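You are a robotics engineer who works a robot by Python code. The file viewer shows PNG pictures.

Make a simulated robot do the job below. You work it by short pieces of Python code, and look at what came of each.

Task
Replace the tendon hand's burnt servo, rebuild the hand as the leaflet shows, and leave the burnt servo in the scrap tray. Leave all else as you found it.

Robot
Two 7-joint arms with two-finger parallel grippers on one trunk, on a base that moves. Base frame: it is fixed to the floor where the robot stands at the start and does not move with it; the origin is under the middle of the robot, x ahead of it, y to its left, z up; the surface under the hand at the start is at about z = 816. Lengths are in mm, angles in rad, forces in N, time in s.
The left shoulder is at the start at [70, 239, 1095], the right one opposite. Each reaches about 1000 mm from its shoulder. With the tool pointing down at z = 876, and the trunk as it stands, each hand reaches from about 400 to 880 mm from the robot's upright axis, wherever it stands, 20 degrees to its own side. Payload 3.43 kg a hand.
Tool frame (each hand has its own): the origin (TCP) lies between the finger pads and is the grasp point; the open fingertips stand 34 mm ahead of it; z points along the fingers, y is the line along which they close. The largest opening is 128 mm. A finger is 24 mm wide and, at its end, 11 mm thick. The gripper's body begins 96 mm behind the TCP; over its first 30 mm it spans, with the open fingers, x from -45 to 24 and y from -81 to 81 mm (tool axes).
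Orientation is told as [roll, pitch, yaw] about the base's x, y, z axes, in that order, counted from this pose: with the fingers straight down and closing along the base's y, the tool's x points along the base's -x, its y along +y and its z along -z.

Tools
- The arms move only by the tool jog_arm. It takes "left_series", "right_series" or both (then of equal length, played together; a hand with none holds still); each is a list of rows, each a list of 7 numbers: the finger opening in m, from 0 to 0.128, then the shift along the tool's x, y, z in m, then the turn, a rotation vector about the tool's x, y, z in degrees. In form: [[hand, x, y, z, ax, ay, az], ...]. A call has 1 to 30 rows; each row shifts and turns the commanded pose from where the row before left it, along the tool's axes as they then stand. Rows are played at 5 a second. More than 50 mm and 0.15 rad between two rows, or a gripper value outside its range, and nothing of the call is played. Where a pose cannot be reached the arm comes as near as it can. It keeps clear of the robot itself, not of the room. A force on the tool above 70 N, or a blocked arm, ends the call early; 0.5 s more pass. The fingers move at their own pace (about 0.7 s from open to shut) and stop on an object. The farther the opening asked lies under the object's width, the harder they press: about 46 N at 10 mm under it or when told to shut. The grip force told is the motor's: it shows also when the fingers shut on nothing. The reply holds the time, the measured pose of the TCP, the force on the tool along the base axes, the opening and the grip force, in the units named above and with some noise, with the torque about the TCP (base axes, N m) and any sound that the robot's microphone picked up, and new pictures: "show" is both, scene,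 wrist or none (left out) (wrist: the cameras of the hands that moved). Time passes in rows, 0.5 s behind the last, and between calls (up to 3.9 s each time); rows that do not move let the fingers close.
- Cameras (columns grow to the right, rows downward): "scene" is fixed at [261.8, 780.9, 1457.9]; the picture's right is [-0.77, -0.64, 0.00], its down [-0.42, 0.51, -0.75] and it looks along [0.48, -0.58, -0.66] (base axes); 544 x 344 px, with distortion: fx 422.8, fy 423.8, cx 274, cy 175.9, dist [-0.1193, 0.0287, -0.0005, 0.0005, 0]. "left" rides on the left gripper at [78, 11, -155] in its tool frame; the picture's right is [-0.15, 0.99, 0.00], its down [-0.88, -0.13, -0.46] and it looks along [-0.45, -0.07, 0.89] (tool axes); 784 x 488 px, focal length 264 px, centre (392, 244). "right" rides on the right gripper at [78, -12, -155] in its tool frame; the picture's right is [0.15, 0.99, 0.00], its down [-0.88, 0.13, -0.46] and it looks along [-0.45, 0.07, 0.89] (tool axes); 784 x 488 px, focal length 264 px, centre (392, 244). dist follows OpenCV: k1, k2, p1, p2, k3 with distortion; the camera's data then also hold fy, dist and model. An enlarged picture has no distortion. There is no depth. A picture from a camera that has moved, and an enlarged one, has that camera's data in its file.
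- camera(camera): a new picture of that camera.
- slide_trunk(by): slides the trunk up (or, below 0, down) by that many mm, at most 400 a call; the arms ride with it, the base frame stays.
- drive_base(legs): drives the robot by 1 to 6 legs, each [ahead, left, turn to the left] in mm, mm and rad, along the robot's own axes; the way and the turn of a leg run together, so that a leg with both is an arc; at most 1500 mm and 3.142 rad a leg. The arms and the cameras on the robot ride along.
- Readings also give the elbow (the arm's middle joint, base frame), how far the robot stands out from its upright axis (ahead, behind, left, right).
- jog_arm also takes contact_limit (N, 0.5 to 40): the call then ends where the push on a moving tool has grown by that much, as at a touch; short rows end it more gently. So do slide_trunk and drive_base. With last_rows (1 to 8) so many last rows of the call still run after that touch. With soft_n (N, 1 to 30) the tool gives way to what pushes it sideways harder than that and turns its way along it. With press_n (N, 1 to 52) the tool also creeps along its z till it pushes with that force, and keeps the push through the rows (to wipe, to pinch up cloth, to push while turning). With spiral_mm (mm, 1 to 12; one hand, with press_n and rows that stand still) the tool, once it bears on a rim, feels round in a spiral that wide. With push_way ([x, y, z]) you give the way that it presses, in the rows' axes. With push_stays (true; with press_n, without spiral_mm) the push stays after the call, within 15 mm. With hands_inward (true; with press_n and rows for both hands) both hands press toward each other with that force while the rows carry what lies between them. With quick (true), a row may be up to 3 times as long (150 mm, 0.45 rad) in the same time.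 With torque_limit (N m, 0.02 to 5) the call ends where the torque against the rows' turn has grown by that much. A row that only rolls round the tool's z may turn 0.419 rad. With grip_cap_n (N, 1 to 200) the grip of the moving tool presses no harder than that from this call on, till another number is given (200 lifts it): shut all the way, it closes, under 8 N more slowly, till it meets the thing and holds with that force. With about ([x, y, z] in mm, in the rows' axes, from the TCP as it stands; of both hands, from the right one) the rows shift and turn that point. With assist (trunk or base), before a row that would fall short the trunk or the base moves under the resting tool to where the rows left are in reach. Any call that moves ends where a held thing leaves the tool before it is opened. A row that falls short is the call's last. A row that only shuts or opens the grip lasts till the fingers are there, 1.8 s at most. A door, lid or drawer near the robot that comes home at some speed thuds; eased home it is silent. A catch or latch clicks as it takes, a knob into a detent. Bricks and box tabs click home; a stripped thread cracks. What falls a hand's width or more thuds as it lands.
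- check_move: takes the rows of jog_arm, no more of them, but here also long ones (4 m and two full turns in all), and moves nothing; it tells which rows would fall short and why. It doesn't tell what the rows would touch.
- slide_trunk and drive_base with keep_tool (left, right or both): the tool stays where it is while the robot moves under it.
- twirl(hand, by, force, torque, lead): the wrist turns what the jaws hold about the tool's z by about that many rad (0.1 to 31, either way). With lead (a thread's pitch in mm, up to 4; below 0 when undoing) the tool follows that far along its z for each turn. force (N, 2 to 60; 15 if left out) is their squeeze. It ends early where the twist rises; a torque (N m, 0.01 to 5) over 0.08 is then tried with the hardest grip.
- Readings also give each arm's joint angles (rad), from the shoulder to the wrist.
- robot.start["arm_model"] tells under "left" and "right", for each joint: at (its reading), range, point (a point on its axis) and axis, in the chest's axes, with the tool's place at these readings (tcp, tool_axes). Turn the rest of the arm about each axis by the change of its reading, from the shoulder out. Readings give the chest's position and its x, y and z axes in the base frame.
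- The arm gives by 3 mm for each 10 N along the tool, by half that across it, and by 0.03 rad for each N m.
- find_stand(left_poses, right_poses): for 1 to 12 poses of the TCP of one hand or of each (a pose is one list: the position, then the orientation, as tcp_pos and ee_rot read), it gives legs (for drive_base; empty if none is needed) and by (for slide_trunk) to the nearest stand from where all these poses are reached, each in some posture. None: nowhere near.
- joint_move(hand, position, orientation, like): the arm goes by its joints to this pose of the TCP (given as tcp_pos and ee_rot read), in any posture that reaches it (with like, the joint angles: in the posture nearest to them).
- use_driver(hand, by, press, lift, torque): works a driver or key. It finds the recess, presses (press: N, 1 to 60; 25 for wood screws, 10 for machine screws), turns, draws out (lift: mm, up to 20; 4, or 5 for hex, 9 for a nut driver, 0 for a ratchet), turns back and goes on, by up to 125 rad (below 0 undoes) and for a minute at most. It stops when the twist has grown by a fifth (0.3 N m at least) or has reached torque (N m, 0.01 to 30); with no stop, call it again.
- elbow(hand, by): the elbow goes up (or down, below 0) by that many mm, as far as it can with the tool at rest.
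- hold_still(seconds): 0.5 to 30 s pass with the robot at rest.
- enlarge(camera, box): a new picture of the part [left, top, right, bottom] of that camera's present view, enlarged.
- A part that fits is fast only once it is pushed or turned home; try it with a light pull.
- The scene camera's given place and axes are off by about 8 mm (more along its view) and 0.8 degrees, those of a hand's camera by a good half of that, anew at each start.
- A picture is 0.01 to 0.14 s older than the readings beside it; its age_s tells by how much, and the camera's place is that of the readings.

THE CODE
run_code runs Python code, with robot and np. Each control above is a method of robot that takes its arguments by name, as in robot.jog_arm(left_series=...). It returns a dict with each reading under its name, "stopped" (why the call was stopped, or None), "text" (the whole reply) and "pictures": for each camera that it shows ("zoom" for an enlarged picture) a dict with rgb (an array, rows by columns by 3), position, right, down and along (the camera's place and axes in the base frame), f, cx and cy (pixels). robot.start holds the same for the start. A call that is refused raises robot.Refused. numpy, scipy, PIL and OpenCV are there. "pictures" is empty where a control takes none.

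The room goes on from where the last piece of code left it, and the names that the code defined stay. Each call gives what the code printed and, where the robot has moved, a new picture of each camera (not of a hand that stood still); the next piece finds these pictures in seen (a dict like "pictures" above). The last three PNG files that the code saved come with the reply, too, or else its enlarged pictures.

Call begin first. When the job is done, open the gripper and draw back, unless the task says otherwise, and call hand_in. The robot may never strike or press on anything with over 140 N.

Request:
begin()

```text
The code runs in /workdir/runs/start0.
t: 0.0
left_tcp_pos: [333.5, 477.8, 1052.7]
left_ee_rot: [-0.001, 0.002, 0.001]
left_contact_force: [-0.4, -0.5, -0.1]
left_wrist_torque: [0.0, 0.03, 0.02]
left_finger_gap: 127.9
left_finger_force: 0.0
left_joint angles: [0.049, 1.623, 0.564, 2.239, 2.021, -2.002, 0.782]
left_elbow: [97.4, 663.6, 1134.4]
right_tcp_pos: [595.4, 85.4, 1064.8]
right_ee_rot: [-0.003, 0.002, 0.0]
right_contact_force: [0.0, 0.0, -0.9]
right_wrist_torque: [-0.02, 0.0, -0.01]
right_finger_gap: 128.0
right_finger_force: 0.1
right_joint angles: [1.688, -0.007, -1.141, 1.314, 1.578, -2.012, 1.347]
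right_elbow: [492.9, -208.1, 1158.1]
trunk travel left (down, up): [-575.0, 365.0]
robot x, y, heading: [3.5, -2.1, -0.004]
stands out: [644.0, 299.0, 745.0, 306.0]
chest position: [2.8, 2.6, 1095.7]
chest axes: [[1.0, 0.0, -0.0033], [0.0, 1.0, -0.0023], [0.0033, 0.0023, 1.0]]
at 0 s; pictures: scene, right, left
```

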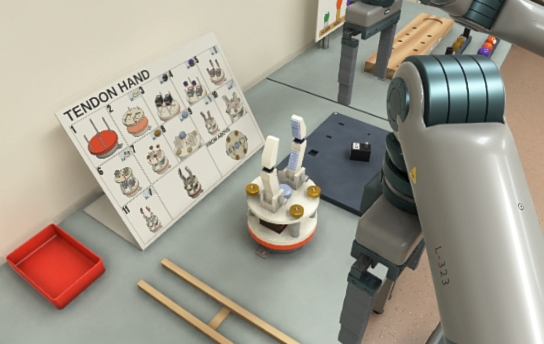

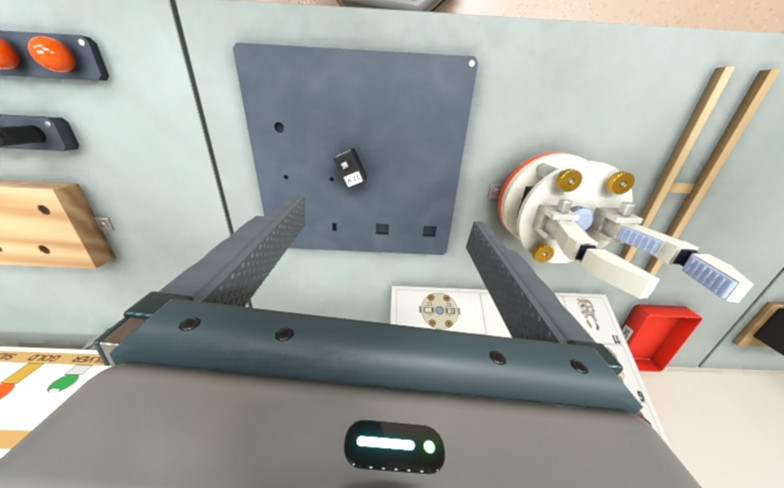

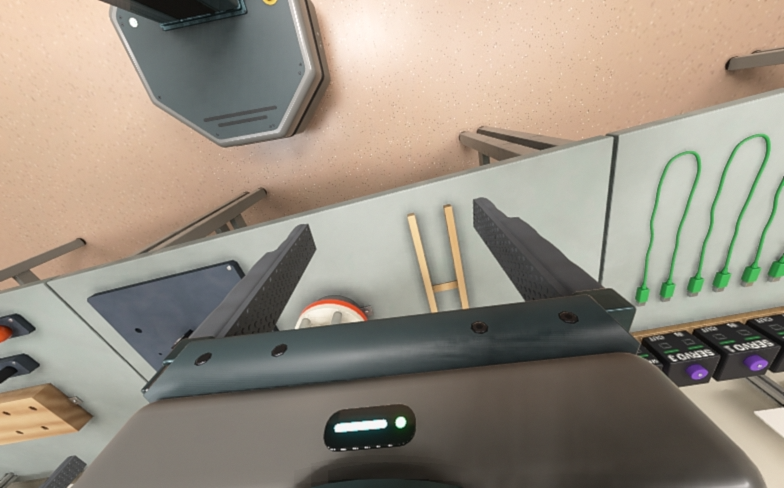

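```python
import json
print(robot.start.keys())
print({k:(v if k!='rgb' else v.shape) for k,v in robot.start['pictures']['scene'].items()})
print({k:(v if k!='rgb' else v.shape) for k,v in robot.start['pictures']['right'].items()})
print(robot.start['arm_model'])
r=robot.enlarge(camera='scene', box=[50,25,270,255])
print(r['text'])
r=robot.enlarge(camera='scene', box=[220,100,390,270])
```

```text
dict_keys(['stopped', 'text', 't', 'left_tcp_pos', 'left_ee_rot', 'left_contact_force', 'left_wrist_torque', 'left_finger_gap', 'left_finger_force', 'left_joint angles', 'left_elbow', 'right_tcp_pos', 'right_ee_rot', 'right_contact_force', 'right_wrist_torque', 'right_finger_gap', 'right_finger_force', 'right_joint angles', 'right_elbow', 'trunk travel left (down, up)', 'robot x, y, heading', 'stands out', 'chest position', 'chest axes', 'pictures', 'arm_model'])
{'position': array([ 261.8,  780.9, 1457.9]), 'right': array([-0.7704, -0.6375,  0.    ]), 'down': array([-0.423 ,  0.5112, -0.7482]), 'along': array([ 0.477 , -0.5764, -0.6635]), 'f': 422.8, 'cx': 274.0, 'cy': 175.9, 'fy': 423.8, 'dist': array([-0.1193,  0.0287, -0.0005,  0.0005,  0.    ]), 'model': 'radial', 'age_s': 0.053, 'rgb': (344, 544, 3)}
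{'position': array([ 519.8,   73.7, 1221.1]), 'right': array([-0.1451,  0.9894, -0.0021]), 'down': array([0.8811, 0.1301, 0.4547]), 'along': array([ 0.4502,  0.0641, -0.8907]), 'f': 263.5, 'cx': 392.0, 'cy': 244.0, 'age_s': 0.054, 'rgb': (488, 784, 3)}
{'left': {'at': [0.04852, 1.62368, 0.56409, 2.23856, 2.02057, -2.00119, 0.78103], 'range': [[-1.15192, 2.96706], [-0.40143, 2.56563], [-2.56563, 2.56563], [0.03491, 2.51327], [-2.86234, 2.86234], [-2.00713, 2.00713], [-3.00197, 3.00197]], 'point': [[66.4, 160.8, 1.0], [66.4, 236.9, 1.1], [66.0, 365.2, 8.2], [91.8, 663.7, 43.6], [177.5, 619.6, 101.7], [324.6, 472.7, 197.6], [324.9, 472.9, 142.6]], 'axis': [[0.0, -1.0, -0.0023], [0.9987, -0.0001, 0.0517], [0.0027, -0.9985, -0.0551], [0.5776, 0.0466, -0.815], [-0.6426, 0.6416, -0.4188], [-0.7045, -0.7097, -0.0063], [-0.0056, -0.0033, 1.0]], 'slides': [False, False, False, False, False, False, False], 'tcp': [325.9, 473.5, -38.4], 'tool_axes': [[-1.0, 0.0006, -0.0056], [0.0006, 1.0, 0.0033], [0.0056, 0.0033, -1.0]]}, 'right': {'at': [1.68808, -0.00663, -1.14197, 1.31441, 1.57813, -2.01184, 1.34792], 'range': [[-1.15192, 2.96706], [-0.40143, 2.56563], [-2.56563, 2.56563], [0.03491, 2.51327], [-2.86234, 2.86234], [-2.00713, 2.00713], [-3.00197, 3.00197]], 'point': [[66.4, -165.8, 0.2], [66.4, -242.0, 0.0], [194.0, -241.1, 15.5], [489.8, -209.6, 65.1], [542.9, -122.1, 111.9], [588.2, 79.5, 210.5], [588.5, 79.6, 155.5]], 'axis': [[0.0, -1.0, -0.0023], [0.1203, 0.0023, -0.9927], [0.9927, 0.0064, 0.1203], [-0.1066, -0.4178, 0.9022], [0.1976, 0.8804, 0.4311], [0.9752, -0.2212, 0.0047], [0.0056, 0.0035, -1.0]], 'slides': [False, False, False, False, False, False, False], 'tcp': [589.5, 80.3, -25.5], 'tool_axes': [[-1.0, 0.0001, -0.0056], [0.0001, 1.0, 0.0035], [0.0056, 0.0035, -1.0]]}}
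1.44 times; it has an f, cx and cy of its own
at 0 s; pictures: 002_zoom.png, 003_zoom.png
```

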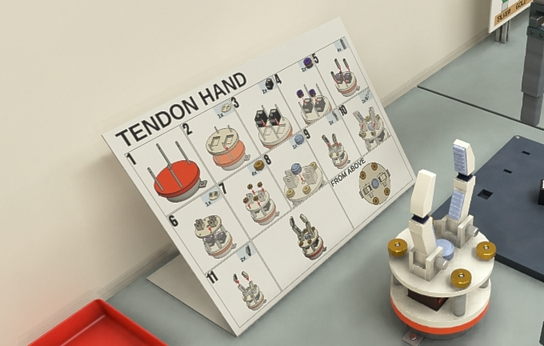

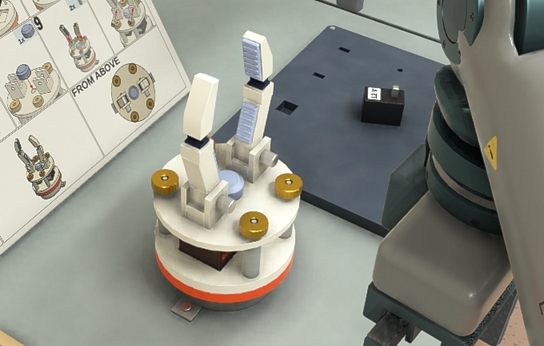

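```python
from PIL import Image
import cv2
def save(img,name):
    Image.fromarray(np.ascontiguousarray(img)).save(name)
ims=[]
for box in ([70,70,190,160],[140,40,260,130],[100,130,200,240]):
    r=robot.enlarge(camera='scene', box=box)
    print(r['text'], r['pictures']['zoom']['rgb'].shape)
```

```text
3.70 times; it has an f, cx and cy of its own (346, 544, 3)
3.71 times; it has an f, cx and cy of its own (346, 544, 3)
3.08 times; it has an f, cx and cy of its own (346, 544, 3)
at 0 s; pictures: 004_zoom.png, 005_zoom.png, 006_zoom.png
```

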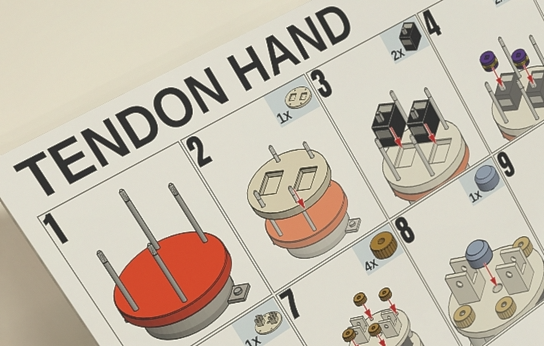

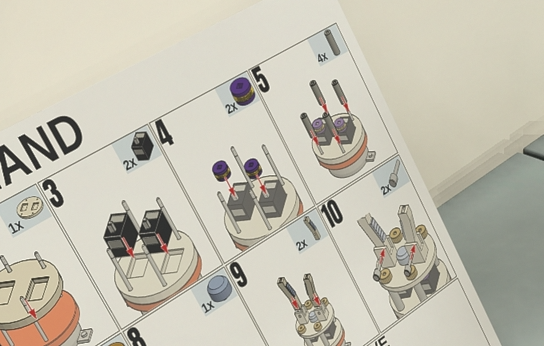

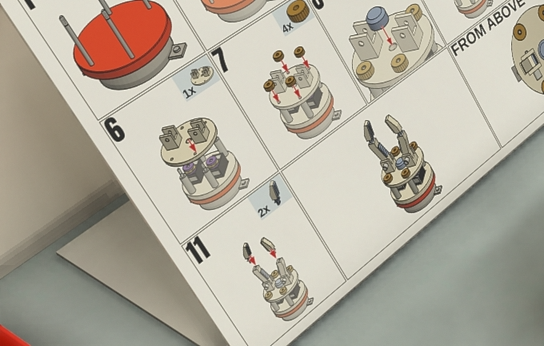

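```python
from scipy.spatial.transform import Rotation as Rot
np.set_printoptions(precision=3, suppress=True, linewidth=150)
R0=np.diag([-1.,1.,-1.])
def rpy2R(rpy): return Rot.from_euler('xyz',rpy).as_matrix()@R0
def R2rpy(R): return Rot.from_matrix(R@R0).as_euler('xyz')
def ray(p,u,v):
    fx=p['f']; fy=p.get('fy',fx)
    if 'dist' in p and p['dist'] is not None and np.any(np.array(p['dist'])!=0):
        K=np.array([[fx,0,p['cx']],[0,fy,p['cy']],[0,0,1.]])
        x,y=cv2.undistortPoints(np.array([[[u,v]]],float),K,np.array(p['dist'],float))[0,0]
    else:
        x=(u-p['cx'])/fx; y=(v-p['cy'])/fy
    d=np.array(p['along'])+x*np.array(p['right'])+y*np.array(p['down'])
    return np.array(p['position'],float), d/np.linalg.norm(d)
def onz(p,u,v,z):
    o,d=ray(p,u,v); return o+d*(z-o[2])/d[2]
def proj(p,X):
    X=np.atleast_2d(np.array(X,float))-np.array(p['position'])
    c=np.stack([X@p['right'],X@p['down'],X@p['along']],1)
    fx=p['f']; fy=p.get('fy',fx)
    if 'dist' in p and p['dist'] is not None:
        K=np.array([[fx,0,p['cx']],[0,fy,p['cy']],[0,0,1.]])
        return cv2.projectPoints(c,np.zeros(3),np.zeros(3),K,np.array(p['dist'],float))[0][:,0].squeeze()
    return np.stack([p['cx']+fx*c[:,0]/c[:,2],p['cy']+fy*c[:,1]/c[:,2]],1).squeeze()
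def tri(obs):
    A=np.zeros((3,3));b=np.zeros(3)
    rs=[ray(*o) for o in obs]
    for o,d in rs:
        M=np.eye(3)-np.outer(d,d);A+=M;b+=M@o
    X=np.linalg.solve(A,b)
    return X,[float(np.linalg.norm(np.cross(X-o,d))) for o,d in rs]
P=robot.start['pictures']
S=P['scene'];Rr=P['right'];Ll=P['left']
for n,(u,v) in dict(matTL=(235,44),matTR=(478,57),matBR=(445,254),matBL=(264,250),servo=(350,168),tab=(494,191),edge1=(480,15),edge2=(780,35),rack1=(726,68),rack2=(775,70),leaf1=(392,287)).items():
    print(n,onz(Rr,u,v,816))
for n,(u,v) in dict(tray=(57,272),leafL=(142,249),leafR=(266,143),tab=(262,254),rack1=(164,263),rack2=(141,286),base=(283,228)).items():
    print(n,onz(S,u,v,816))
print('nuts')
for a,b in [((569,180),(313,191)),((621,183),(296,210)),((543,253),(0,0)),((583,216),(286,189))]:
    if b[0]: print(tri([(Rr,*a),(S,*b)]))
r=robot.enlarge(camera='right', box=[480,130,760,310])
r=robot.enlarge(camera='right', box=[220,30,490,270])
```

```text
matTL [ 476.45  -131.105  816.   ]
matTR [445.574 172.028 816.   ]
matBR [730.472 197.958 816.   ]
matBL [ 768.919 -116.823  816.   ]
servo [606.727  21.699 816.   ]
tab [609.151 247.171 816.   ]
edge1 [405.189 162.323 816.   ]
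edge2 [370.503 531.548 816.   ]
rack1 [410.752 490.39  816.   ]
rack2 [403.587 554.216 816.   ]
leaf1 [814.501 116.036 816.   ]
tray [864.263 692.602 816.   ]
leafL [784.628 551.053 816.   ]
leafR [817.889 140.421 816.   ]
tab [598.496 409.856 816.   ]
rack1 [725.607 544.58  816.   ]
rack2 [717.719 605.157 816.   ]
base [608.772 333.224 816.   ]
nuts
(array([566.964, 291.638, 910.527]), [4.350731719061861, 4.35073171906183])
(array([560.911, 352.487, 912.318]), [4.122205884906692, 4.122205884906781])
(array([605.639, 324.866, 916.099]), [4.314803652690534, 4.314803652690607])
at 0 s; pictures: 007_zoom.png, 008_zoom.png
```

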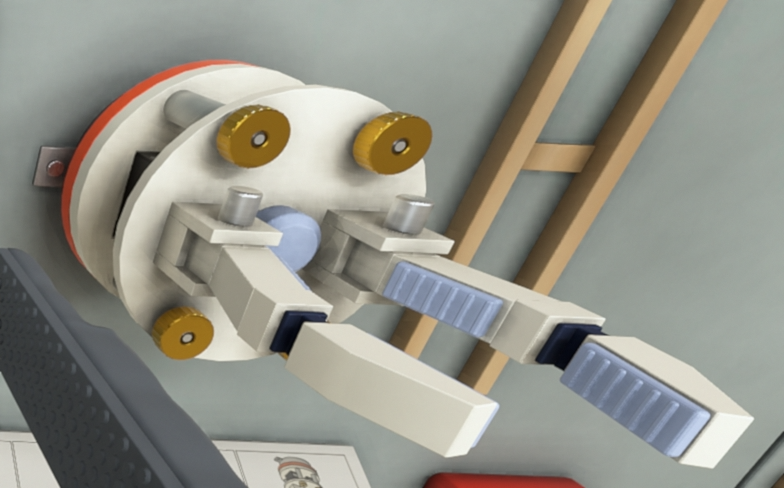

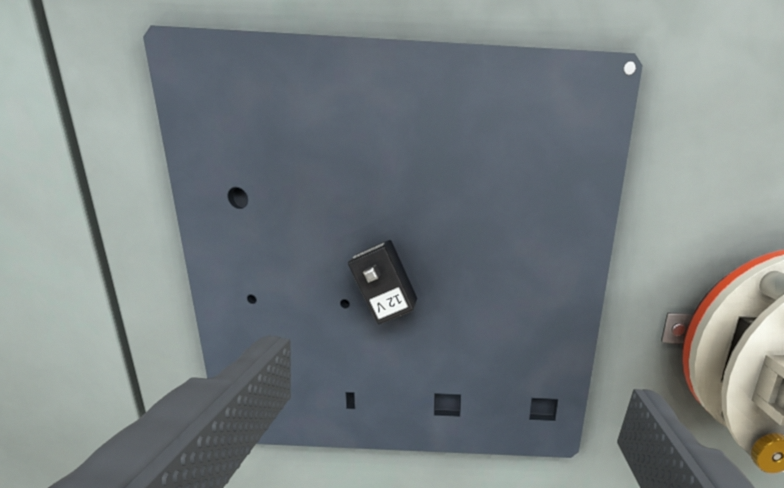

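```python
print(tri([(Rr,655,287),(S,272,137)]), tri([(Rr,747,290),(S,297,116)]), tri([(Rr,655,287),(S,297,116)]), tri([(Rr,747,290),(S,272,137)]))
last=robot.start
def upd(r):
    global last
    last=r; return r
def pose(h,r=None):
    r=r or last
    return np.array(r[h+'_tcp_pos'],float), rpy2R(r[h+'_ee_rot'])
def brief(r,h=None):
    for hh in ([h] if h else ['left','right']):
        if hh+'_tcp_pos' in r:
            print(hh,'pos',np.round(r[hh+'_tcp_pos'],1),'rot',np.round(r[hh+'_ee_rot'],3),'F',r[hh+'_contact_force'],'T',r[hh+'_wrist_torque'],'gap',r[hh+'_finger_gap'],'gf',r[hh+'_finger_force'],'| stop:',r['stopped'])
for i in range(3):
    r=upd(robot.hold_still(seconds=0.5)); brief(r)
print(r['text'])
r=robot.camera(camera='scene'); print(r['text'], r.keys())
```

```text
(array([ 632.225,  333.28 , 1026.36 ]), [4.955802063692997, 4.955802063692964]) (array([ 592.824,  320.567, 1081.198]), [2.571789114599067, 2.5717891145992042]) (array([ 613.375,  291.404, 1057.118]), [3.1983537614843462, 3.1983537614841873]) (array([ 606.692,  364.713, 1056.884]), [4.094385819348204, 4.094385819348076])
left pos [ 333.2  477.6 1052.5] rot [-0.001  0.002  0.001] F [0.9, 0.4, 0.3] T [-0.01, -0.03, 0.0] gap 127.9 gf 0.0 | stop: None
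right pos [ 595.2   85.1 1064.7] rot [-0.003  0.002  0.   ] F [-0.4, 0.0, 0.5] T [0.03, 0.0, -0.02] gap 128.0 gf 0.0 | stop: None
left pos [ 333.2  477.6 1052.5] rot [-0.001  0.002  0.001] F [-1.0, 0.7, -0.1] T [0.01, -0.01, -0.01] gap 127.9 gf 0.1 | stop: None
right pos [ 595.1   85.2 1064.8] rot [-0.003  0.002  0.   ] F [-0.4, -0.3, 0.5] T [-0.03, -0.01, -0.01] gap 128.0 gf 0.1 | stop: None
left pos [ 333.2  477.6 1052.5] rot [-0.001  0.002  0.001] F [0.9, 0.4, -0.3] T [0.01, 0.0, -0.02] gap 127.9 gf 0.0 | stop: None
right pos [ 595.1   85.3 1064.8] rot [-0.003  0.002  0.   ] F [0.2, 0.1, 0.5] T [0.03, -0.03, 0.0] gap 128.0 gf 0.1 | stop: None
t: 1.5
left_tcp_pos: [333.2, 477.6, 1052.5]
left_ee_rot: [-0.001, 0.002, 0.001]
left_contact_force: [0.9, 0.4, -0.3]
left_mean force: [-0.06, -0.14, 0.21]
left_wrist_torque: [0.01, 0.0, -0.02]
left_finger_gap: 127.9
left_finger_force: 0.0
left_joint angles: [0.049, 1.623, 0.564, 2.239, 2.021, -2.002, 0.782]
left_elbow: [97.4, 663.6, 1134.4]
right_tcp_pos: [595.1, 85.3, 1064.8]
right_ee_rot: [-0.003, 0.002, 0.0]
right_contact_force: [0.2, 0.1, 0.5]
right_mean force: [-0.21, 0.31, -0.23]
right_wrist_torque: [0.03, -0.03, 0.0]
right_finger_gap: 128.0
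right_finger_force: 0.1
right_joint angles: [1.688, -0.007, -1.141, 1.314, 1.58, -2.012, 1.349]
right_elbow: [492.9, -208.1, 1158.1]
trunk travel left (down, up): [-575.0, 365.0]
robot x, y, heading: [3.5, -2.1, -0.004]
stands out: [644.0, 299.0, 745.0, 306.0]
chest position: [2.8, 2.6, 1095.7]
chest axes: [[1.0, 0.0, -0.0033], [0.0, 1.0, -0.0023], [0.0033, 0.0023, 1.0]]
taken dict_keys(['stopped', 'text', 'taken', 'pictures'])
at 2 s; pictures: scene
```

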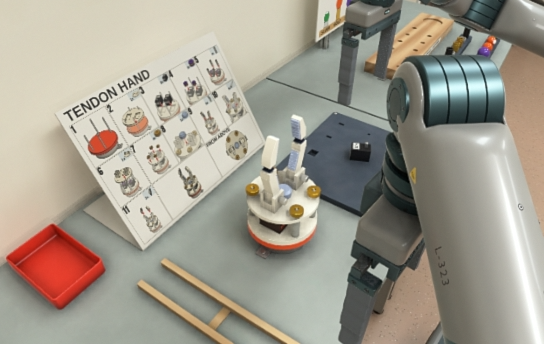

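```python
import time
GR={'left':0.128,'right':0.128}
def mkrows(p0,Ra,p1,Rb,grip,step=40,rstep=0.12,n=None):
    rv=Rot.from_matrix(Ra.T@Rb).as_rotvec()
    d=np.array(p1,float)-p0
    if n is None: n=max(1,int(np.ceil(np.linalg.norm(d)/step)),int(np.ceil(np.linalg.norm(rv)/rstep)))
    rows=[];Rc=Ra.copy()
    for i in range(n):
        s=Rc.T@(d/n)/1000
        rows.append([float(grip),*map(float,s),*map(float,np.degrees(rv/n))])
        Rc=Rc@Rot.from_rotvec(rv/n).as_matrix()
    return rows
def jog(h,rows,**kw):
    r=robot.jog_arm(**{h+'_series':rows},**kw); GR[h]=rows[-1][0]
    return upd(r)
def goto(h,p=None,R=None,grip=None,step=40,rstep=0.12,v=True,**kw):
    p0,Ra=pose(h)
    if p is None:p=p0
    if R is None:R=Ra
    if np.shape(R)==(3,): R=rpy2R(R)
    if grip is None: grip=GR[h]
    rows=mkrows(p0,Ra,p,R,grip,step,rstep)
    for i in range(0,len(rows),30):
        r=jog(h,rows[i:i+30],**kw)
        if r['stopped']: break
    if v: brief(r,h)
    return r
def chk(h,p,R):
    p0,Ra=pose(h)
    if np.shape(R)==(3,): R=rpy2R(R)
    rows=mkrows(p0,Ra,p,R,GR[h],n=10)
    r=robot.check_move(**{h+'_series':rows}); print(r['text']); return r
r=upd(robot.slide_trunk(by=200)); print(r['text'])
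```

```text
t: 4.5
left_tcp_pos: [333.4, 478.3, 1250.1]
left_ee_rot: [-0.003, 0.002, 0.001]
left_contact_force: [0.5, 0.3, -0.1]
left_wrist_torque: [0.0, 0.01, 0.01]
left_finger_gap: 127.9
left_finger_force: 0.0
left_joint angles: [0.049, 1.623, 0.564, 2.239, 2.021, -2.0, 0.782]
left_elbow: [96.4, 667.3, 1334.1]
right_tcp_pos: [596.9, 84.7, 1263.2]
right_ee_rot: [-0.003, 0.002, 0.0]
right_contact_force: [-0.8, 0.9, 0.5]
right_wrist_torque: [-0.05, -0.01, 0.0]
right_finger_gap: 128.0
right_finger_force: 0.1
right_joint angles: [1.688, -0.005, -1.143, 1.316, 1.581, -2.012, 1.349]
right_elbow: [495.0, -210.2, 1356.0]
trunk travel left (down, up): [-775.0, 165.0]
robot x, y, heading: [3.5, -2.1, -0.004]
stands out: [645.0, 299.0, 745.0, 305.0]
chest position: [3.9, 2.2, 1293.2]
chest axes: [[1.0, 0.0, -0.0031], [0.0, 1.0, -0.0022], [0.0031, 0.0022, 1.0]]
at 4 s; pictures: scene, right, left
```

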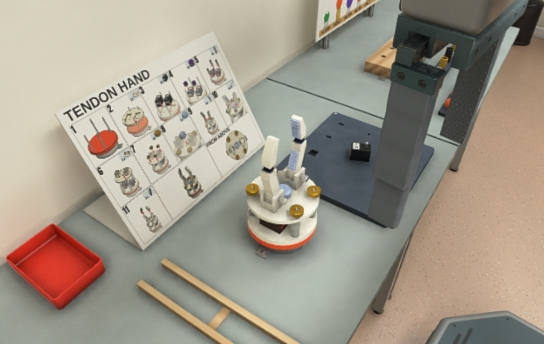

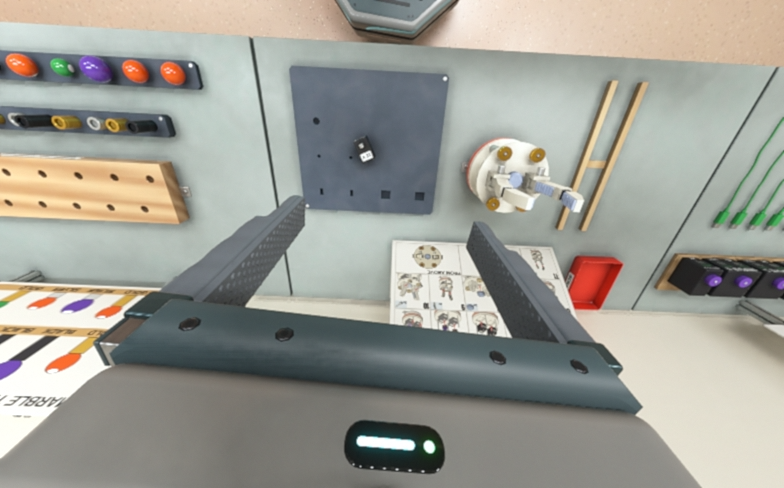

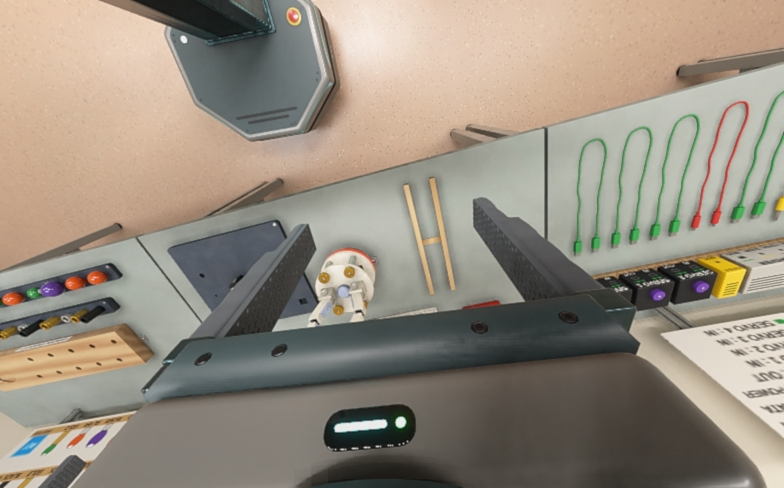

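```python
chk('left',[720,350,1170],[0,-0.5,0])
r=goto('left',[560,420,1230],[0,-0.25,0])
r=goto('left',[720,350,1170],[0,-0.5,0])
print(r['left_joint angles'],r['left_elbow'])
```

```text
every row is in reach
left pos [ 560.9  417.1 1233. ] rot [ 0.006 -0.255  0.   ] F [-0.1, -1.0, -0.2] T [0.03, -0.03, 0.0] gap 127.9 gf 0.0 | stop: None
left pos [ 715.8  353.9 1171.9] rot [-0.007 -0.491 -0.001] F [-0.7, 0.3, 0.3] T [-0.02, 0.0, 0.0] gap 127.9 gf 0.1 | stop: None
[-0.84, 2.374, 0.681, 1.742, 1.648, -0.829, 0.866] [325.9, 520.6, 1494.1]
at 9 s; pictures: scene, left
```

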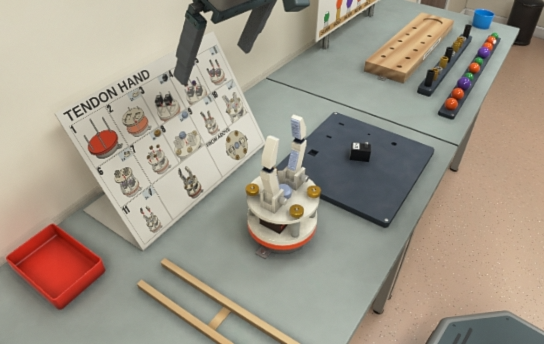

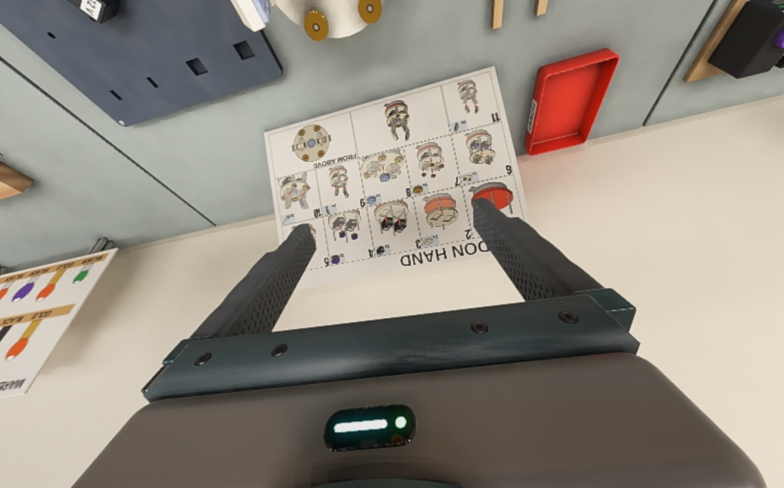

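```python
r=upd(robot.hold_still(seconds=1)); brief(r,'left')
def zoom(cam,box,name=None,rot=False):
    r=robot.enlarge(camera=cam,box=[int(round(b)) for b in box]); p=r['pictures']['zoom']
    if name: save(p['rgb'][::-1,::-1] if rot else p['rgb'],name)
    return p
def zc(cam,u,v,w,name=None,rot=False):
    asp=344/544 if cam=='scene' else 488/784
    W,H=(544,344) if cam=='scene' else (784,488)
    h=w*asp
    u=min(max(u,w/2),W-w/2); v=min(max(v,h/2),H-h/2)
    return zoom(cam,[u-w/2,v-h/2,u+w/2,v+h/2],name,rot)
zc('left',330,165,140,'a.png',True);zc('left',450,130,150,'b.png',True);zc('left',375,222,140,'c.png',True);
```

```text
left pos [ 716.2  352.9 1173.5] rot [-0.007 -0.491 -0.001] F [1.1, 0.2, 0.8] T [-0.01, -0.03, 0.0] gap 127.9 gf 0.1 | stop: None
at 10 s; pictures: scene, a.png, b.png, c.png
```

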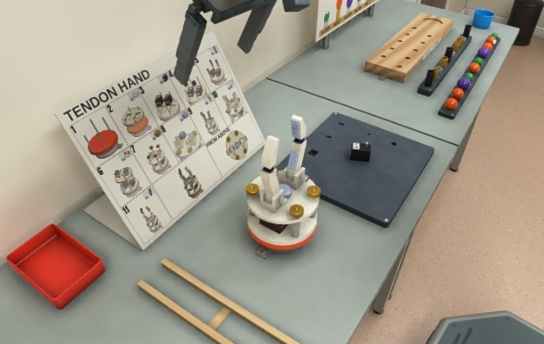

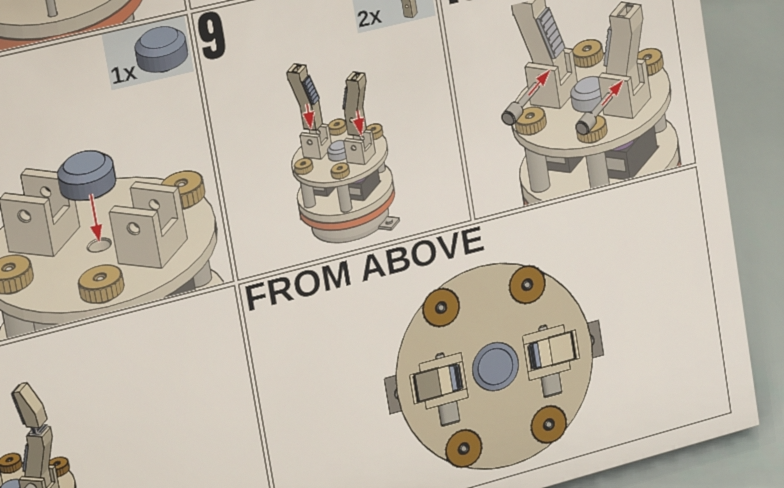

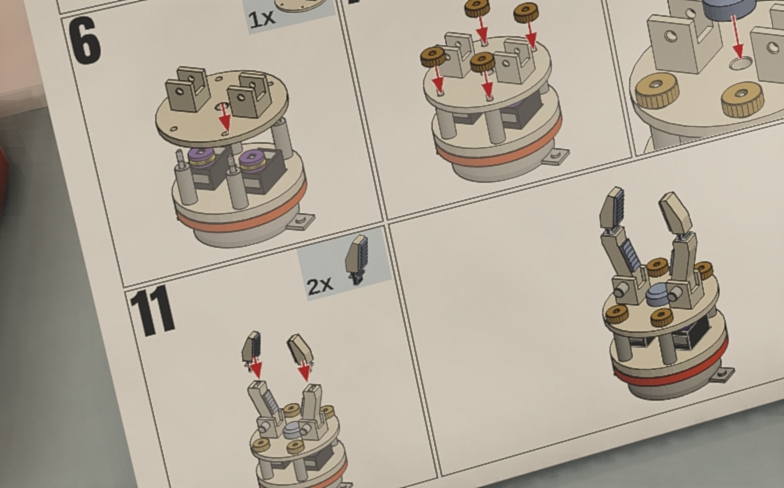

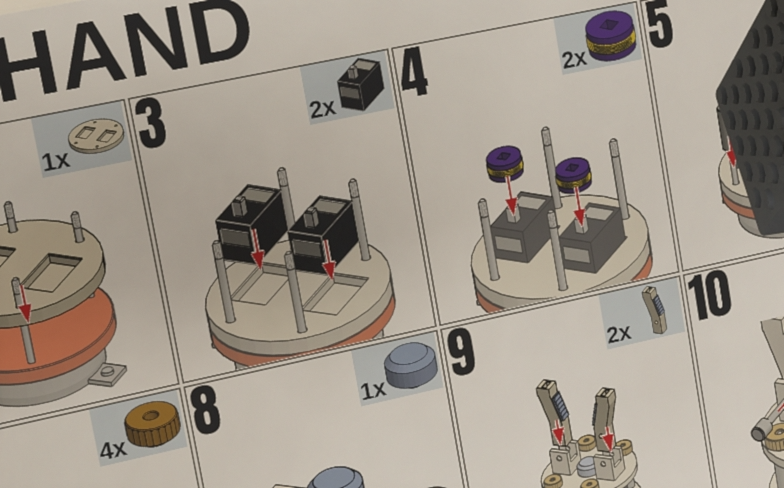

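```python
zc('left',545,105,130,'a.png',True)
r=goto('left',[790,350,1090],[0,-0.6,0])
r=upd(robot.hold_still(seconds=1)); brief(r,'left')
```

```text
left pos [ 792.   350.6 1089.1] rot [ 0.005 -0.601 -0.006] F [-0.4, -0.6, -0.2] T [-0.04, 0.03, 0.02] gap 127.9 gf 0.0 | stop: None
left pos [ 792.5  350.7 1088.9] rot [ 0.004 -0.603 -0.005] F [0.0, -0.4, -0.1] T [0.01, 0.0, -0.01] gap 127.9 gf 0.0 | stop: None
at 12 s; pictures: scene, left, a.png
```

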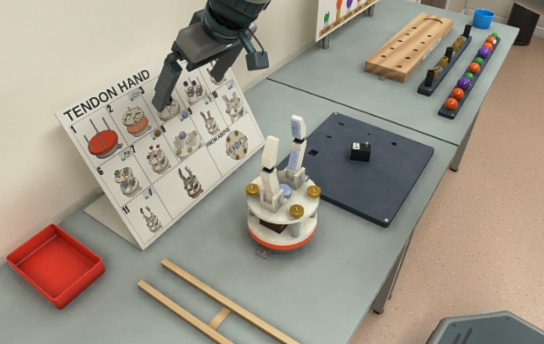

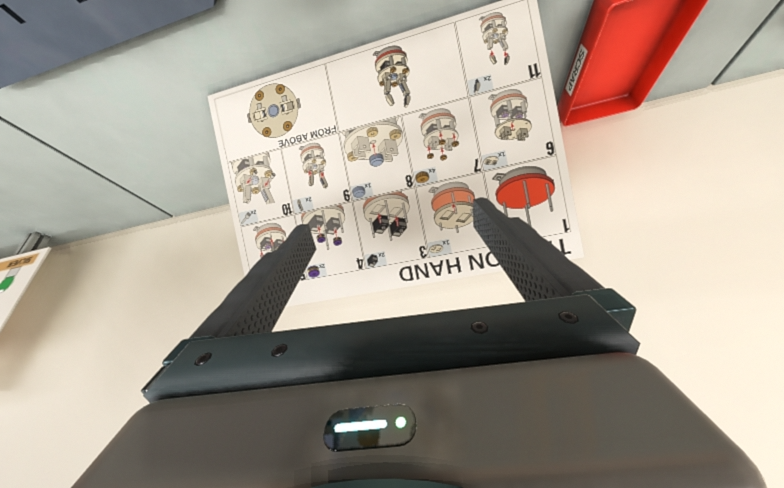

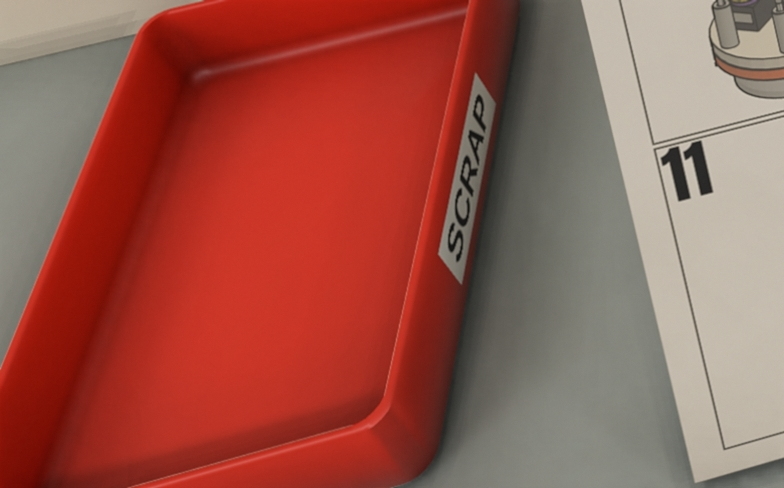

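```python
zc('left',285,182,131,'a.png',True);zc('left',480,58,131,'b.png',True);zc('left',395,76,131,'c.png',True);
```

```text
at 12 s; pictures: a.png, b.png, c.png
```

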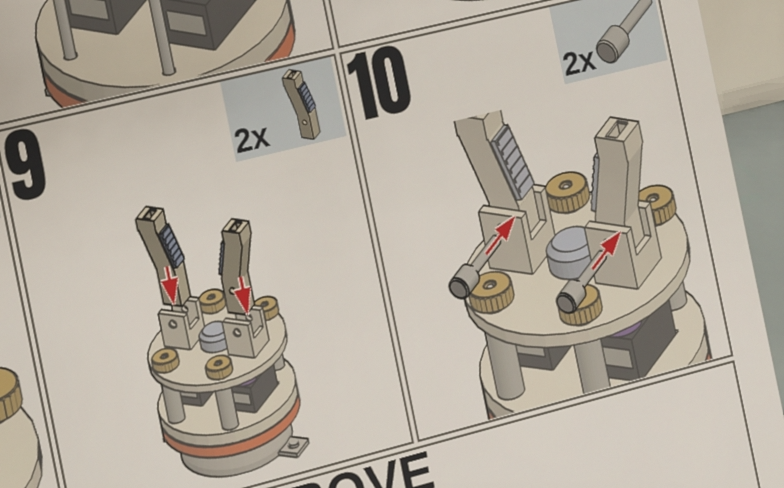

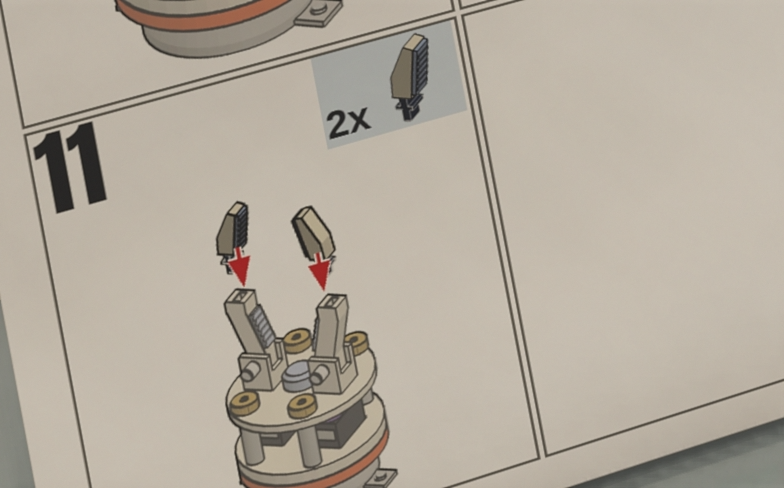

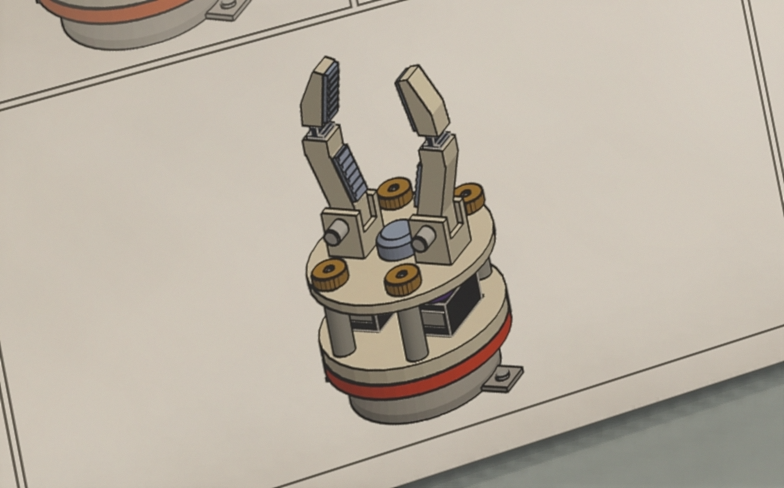

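```python
V={}
def snap(name,h,settle=1.0):
    if settle: r=upd(robot.hold_still(seconds=settle))
    p=robot.camera(camera=h)['pictures'][h]
    p['tcp'],p['R']=pose(h); p['hand']=h
    V[name]=p; return p
def zs(name,h,X,w,fn=None,rot=False,base=None):
    p0=base or robot.camera(camera=h)['pictures'][h]
    u,v=proj(p0,X)
    p=zc(h,u,v,w,fn,rot)
    if h!='scene': p['tcp'],p['R']=pose(h)
    p['hand']=h
    V[name]=p; return p
goto('left',[760,330,1170],[0,-0.3,0])
goto('left',[660,320,1150],[0,0,0.1])
snap('top1','left'); brief(last,'left')
zs('top1z','left',[607,325,915],140,'a.png');
```

```text
left pos [ 759.9  326.1 1165.6] rot [-0.005 -0.304  0.003] F [0.1, 0.4, 0.1] T [-0.01, -0.04, 0.05] gap 127.9 gf 0.1 | stop: None
left pos [ 660.3  321.8 1155.2] rot [ 0.001 -0.001  0.103] F [0.9, 0.1, -0.5] T [-0.01, 0.0, 0.0] gap 127.9 gf 0.1 | stop: None
left pos [ 660.2  321.8 1155. ] rot [0.006 0.002 0.101] F [-0.2, 0.1, 0.4] T [0.0, 0.01, -0.03] gap 127.9 gf 0.1 | stop: None
at 16 s; pictures: scene, left, a.png
```

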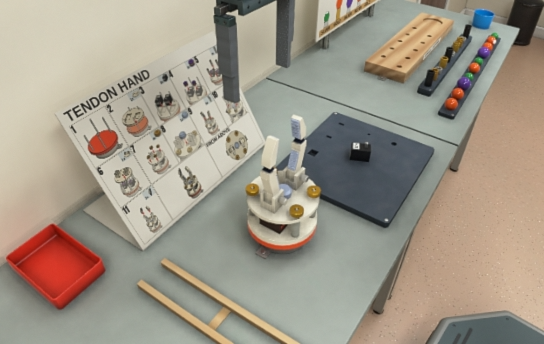

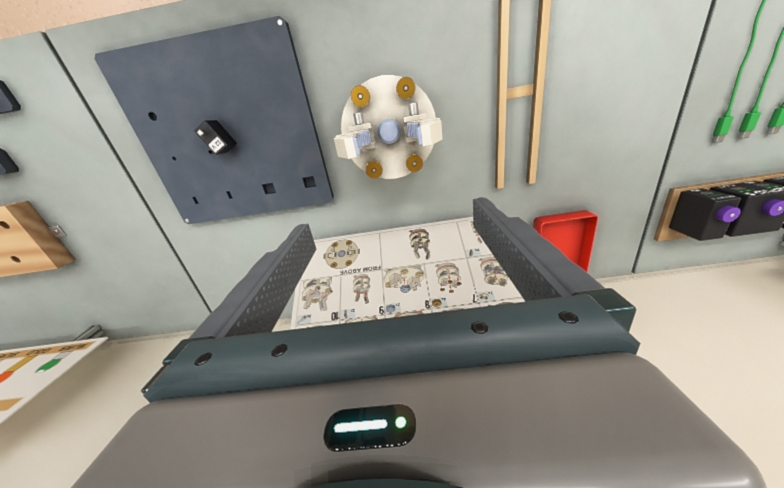

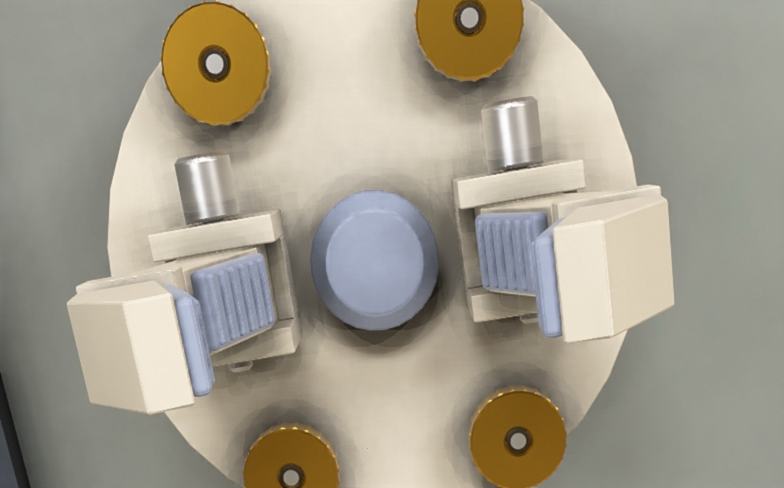

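```python
def err(h,p,R):
    p0,Ra=pose(h); return np.array(p,float)-p0, Rot.from_matrix(R@Ra.T).as_rotvec()
def fine(h,p,R=None,tol=0.35,rtol=0.003,it=5,v=True,**kw):
    if R is None: R=pose(h)[1]
    if np.shape(R)==(3,): R=rpy2R(R)
    for i in range(it):
        dp,dr=err(h,p,R)
        if np.linalg.norm(dp)<tol and np.linalg.norm(dr)<rtol: break
        p0,Ra=pose(h)
        rows=mkrows(p0,Ra,p,R,GR[h])+[[GR[h],0,0,0,0,0,0]]*2
        r=jog(h,rows,**kw)
        if r['stopped']: break
    if v: brief(last,h); print('  err',err(h,p,R)[0],'iters',i)
    return last
p=V['top1']
FE={'n1':onz(p,360.5,96,914),'n2':onz(p,406,88,914),'n3':onz(p,374,170,914),'n4':onz(p,414.5,163.5,914),'d1':onz(p,280,22,826),'d2':onz(p,188,219,826)}
print(FE)
CAL=[]
def calview(name,h):
    p=snap(name,h)
    out=[]
    for k,X in FE.items():
        u,v=proj(p,X)
        if 20<u<764 and 12<v<300:
            z=zs(name+k,h,X,131,base=p); out.append((k,name+k))
    CAL.append((name,h,out))
calview('c0','left')
for i,(pp,rr) in enumerate([([600,230,1150],[0,0,0.1]),([560,300,1140],[0,0,0.7]),([620,250,1150],[0,0.15,-0.6]),([600,380,1150],[-0.4,0,0.1]),([600,200,1130],[0.35,0,0.1]),([520,260,1130],[0,-0.35,0.1])]):
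    goto('left',pp,rr); calview('c%d'%(i+1),'left')
    print(last['left_joint angles'],last['left_elbow'])
```

```text
{'n1': array([565.697, 285.784, 914.   ]), 'n2': array([559.329, 345.825, 914.   ]), 'n3': array([661.902, 296.196, 914.   ]), 'n4': array([655.361, 356.21 , 914.   ]), 'd1': array([463.415, 170.598, 826.   ]), 'd2': array([756.109, -81.47 , 826.   ])}
left pos [ 603.3  233.4 1146.7] rot [-0.024  0.023  0.128] F [9.7, 13.5, -2.4] T [-1.02, 0.96, 0.77] gap 126.6 gf 0.2 | stop: None
[-0.935, 2.532, 0.853, 1.766, 2.079, -1.192, 0.995] [378.3, 465.7, 1495.7]
left pos [ 556.3  297.3 1140.7] rot [ 0.004 -0.035  0.67 ] F [0.5, -0.1, 0.2] T [0.02, 0.0, 0.0] gap 128.0 gf 0.2 | stop: None
[-0.78, 2.424, 0.67, 1.962, 1.986, -1.11, 1.559] [325.6, 504.7, 1516.8]
left pos [ 620.5  252.9 1148.4] rot [-0.001  0.15  -0.597] F [-0.2, -0.7, -0.3] T [-0.03, -0.02, -0.01] gap 128.0 gf 0.2 | stop: None
[-1.049, 2.555, 0.976, 1.613, 2.033, -1.436, 0.232] [403.3, 450.3, 1464.7]
left pos [ 599.2  382.8 1150.5] rot [-0.4   -0.001  0.099] F [0.3, -0.5, 0.2] T [-0.02, 0.02, 0.01] gap 128.0 gf 0.0 | stop: None
[-0.911, 2.108, 0.815, 1.665, 2.234, -1.175, 0.473] [272.8, 594.9, 1424.9]
left pos [ 599.   249.8 1134.2] rot [0.128 0.005 0.108] F [-0.5, 9.7, 2.2] T [-1.05, -0.02, -0.05] gap 126.6 gf 0.0 | stop: None
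[-1.0, 2.536, 0.923, 1.791, 1.922, -1.323, 1.082] [390.3, 463.1, 1476.6]
left pos [ 519.6  256.6 1133.4] rot [ 0.027 -0.353  0.084] F [0.6, 0.0, 0.0] T [-0.03, 0.05, 0.01] gap 128.1 gf 0.2 | stop: None
[-0.846, 2.335, 0.853, 2.34, 1.44, -1.133, 1.553] [320.6, 532.7, 1488.1]
at 35 s; pictures: scene, left, 097_zoom.png, 098_zoom.png, 099_zoom.png
```

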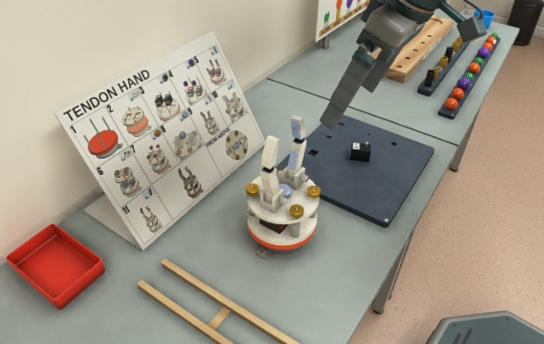

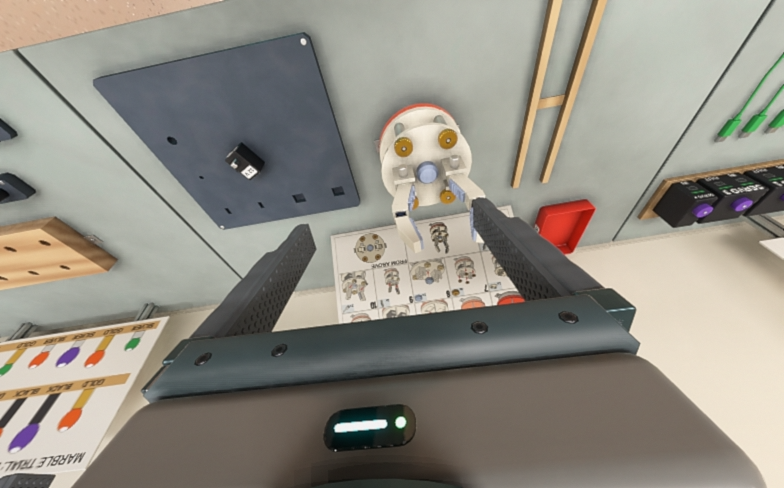

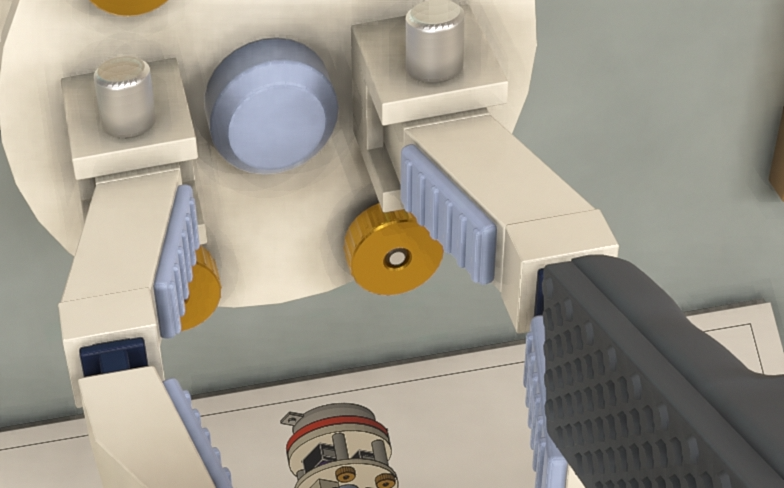

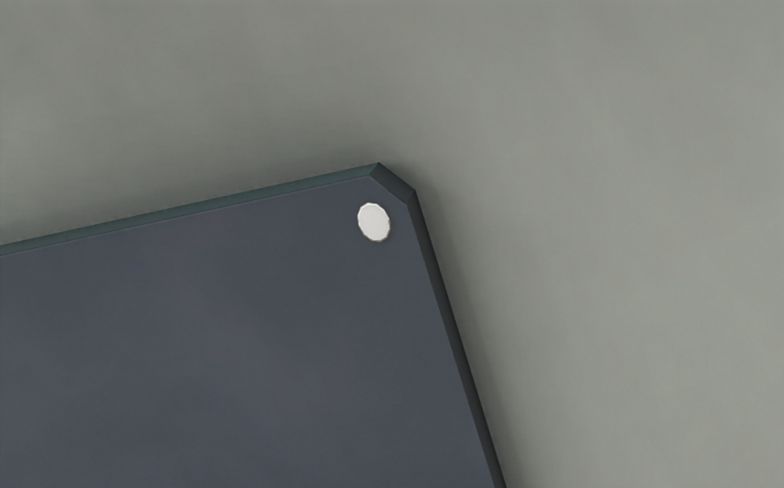

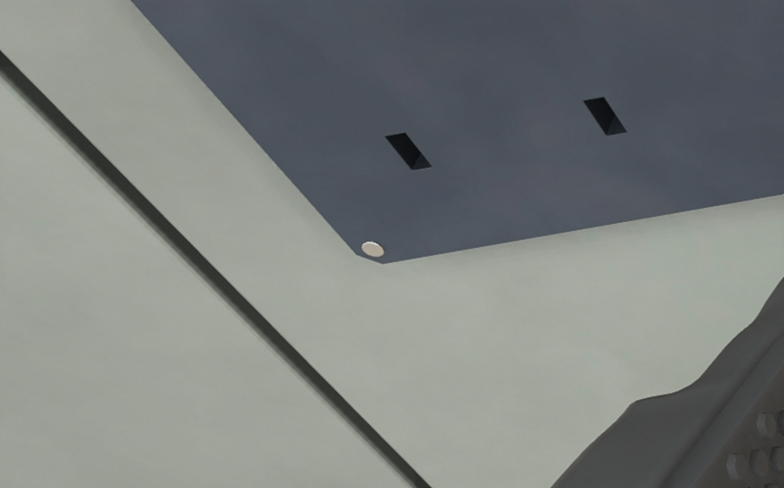

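```python
brief(last)
r=goto('right',[520,-250,1240],[0,0,0])
brief(r); print(r['right_joint angles'],r['right_elbow'])
CAL=[c for c in CAL if c[0] not in ('c1','c5')]
def blob(p,kind,guess=None,rad=70):
    img=p['rgb'].astype(float); g=img.mean(2)
    H,W=g.shape
    if guess is None: guess=(W/2,H/2)
    if kind=='n':
        gold=((img[...,0]-img[...,2])>70)&(img[...,0]>100)
        gold=cv2.morphologyEx(gold.astype(np.uint8),cv2.MORPH_CLOSE,np.ones((3,3),np.uint8))
        from scipy import ndimage as ni
        holes=ni.binary_fill_holes(gold)&(gold==0)
        m=holes&(g>140)
    else:
        m=(g>150)&(cv2.blur(g,(61,61))<g-35)
    n,lab,st,cen=cv2.connectedComponentsWithStats(m.astype(np.uint8))
    best=None
    for i in range(1,n):
        if st[i,4]<60 or st[i,4]>3000: continue
        if st[i,4]/(st[i,2]*st[i,3])<0.55: continue
        d=np.hypot(*(cen[i]-guess))
        if d<rad and (best is None or d<best[0]): best=(d,cen[i],st[i,4])
    return best
OBS=[];tiles=[]
for name,h,out in CAL:
    for k,key in out:
        p=V[key]; g=proj(p,FE[k]); b=blob(p,k[0],g)
        c=b[1] if b else g
        im=cv2.getRectSubPix(p['rgb'],(100,100),(float(c[0]),float(c[1]))).copy()
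        cv2.drawMarker(im,(50,50),(255,0,0) if b else (0,0,255),cv2.MARKER_CROSS,8,1); cv2.putText(im,key,(2,10),0,0.4,(255,255,0))
        tiles.append(im)
        if b: OBS.append((key,k,b[1]))
def sheet(tiles,n=8):
    tiles=tiles+[np.zeros_like(tiles[0])]*((-len(tiles))%n)
    return np.vstack([np.hstack(tiles[i:i+n]) for i in range(0,len(tiles),n)])
save(sheet(tiles),'a.png')
p=V['c0n1']; print({k:v for k,v in p.items() if k!='rgb'}); print({k:v for k,v in V['c0'].items() if k!='rgb'})
```

```text
left pos [ 519.6  256.8 1133.4] rot [ 0.028 -0.351  0.081] F [0.2, 0.1, 0.2] T [0.0, 0.01, 0.0] gap 128.1 gf 0.1 | stop: None
right pos [ 597.    85.1 1263.9] rot [-0.002  0.002  0.001] F [-0.4, -0.1, 0.6] T [0.01, 0.02, -0.01] gap 127.9 gf 0.1 | stop: None
right pos [ 518.3 -252.3 1235.8] rot [ 0.002  0.002 -0.002] F [0.7, -1.1, -0.1] T [0.0, 0.02, 0.02] gap 127.9 gf 0.0 | stop: None
left pos [ 519.5  254.7 1133.1] rot [ 0.028 -0.351  0.081] F [-0.3, 0.3, -0.1] T [-0.01, -0.01, 0.03] gap 128.1 gf 0.0 | stop: None
right pos [ 518.3 -252.3 1235.8] rot [ 0.002  0.002 -0.002] F [0.7, -1.1, -0.1] T [0.0, 0.02, 0.02] gap 127.9 gf 0.0 | stop: None
[1.871, 0.853, -1.454, 1.986, 1.895, -1.798, 1.182] [359.5, -542.2, 1388.0]
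{'position': array([ 583.9,  323.9, 1311.7]), 'right': array([0.046, 0.999, 0.007]), 'down': array([ 0.89 , -0.044,  0.453]), 'along': array([ 0.453, -0.015, -0.891]), 'f': 1567.9, 'cx': 579.5, 'cy': 1124.8, 'age_s': 0.034, 'tcp': array([ 660.2,  321.8, 1155. ]), 'R': array([[-0.995, -0.101, -0.003],
       [-0.101,  0.995,  0.006],
       [ 0.002,  0.006, -1.   ]]), 'hand': 'left'}
{'position': array([ 583.9,  323.9, 1311.7]), 'right': array([0.046, 0.999, 0.007]), 'down': array([ 0.89 , -0.044,  0.453]), 'along': array([ 0.453, -0.015, -0.891]), 'f': 263.5, 'cx': 392.0, 'cy': 244.0, 'age_s': 0.034, 'tcp': array([ 660.2,  321.8, 1155. ]), 'R': array([[-0.995, -0.101, -0.003],
       [-0.101,  0.995,  0.006],
       [ 0.002,  0.006, -1.   ]]), 'hand': 'left'}
at 37 s; pictures: scene, right, a.png
```

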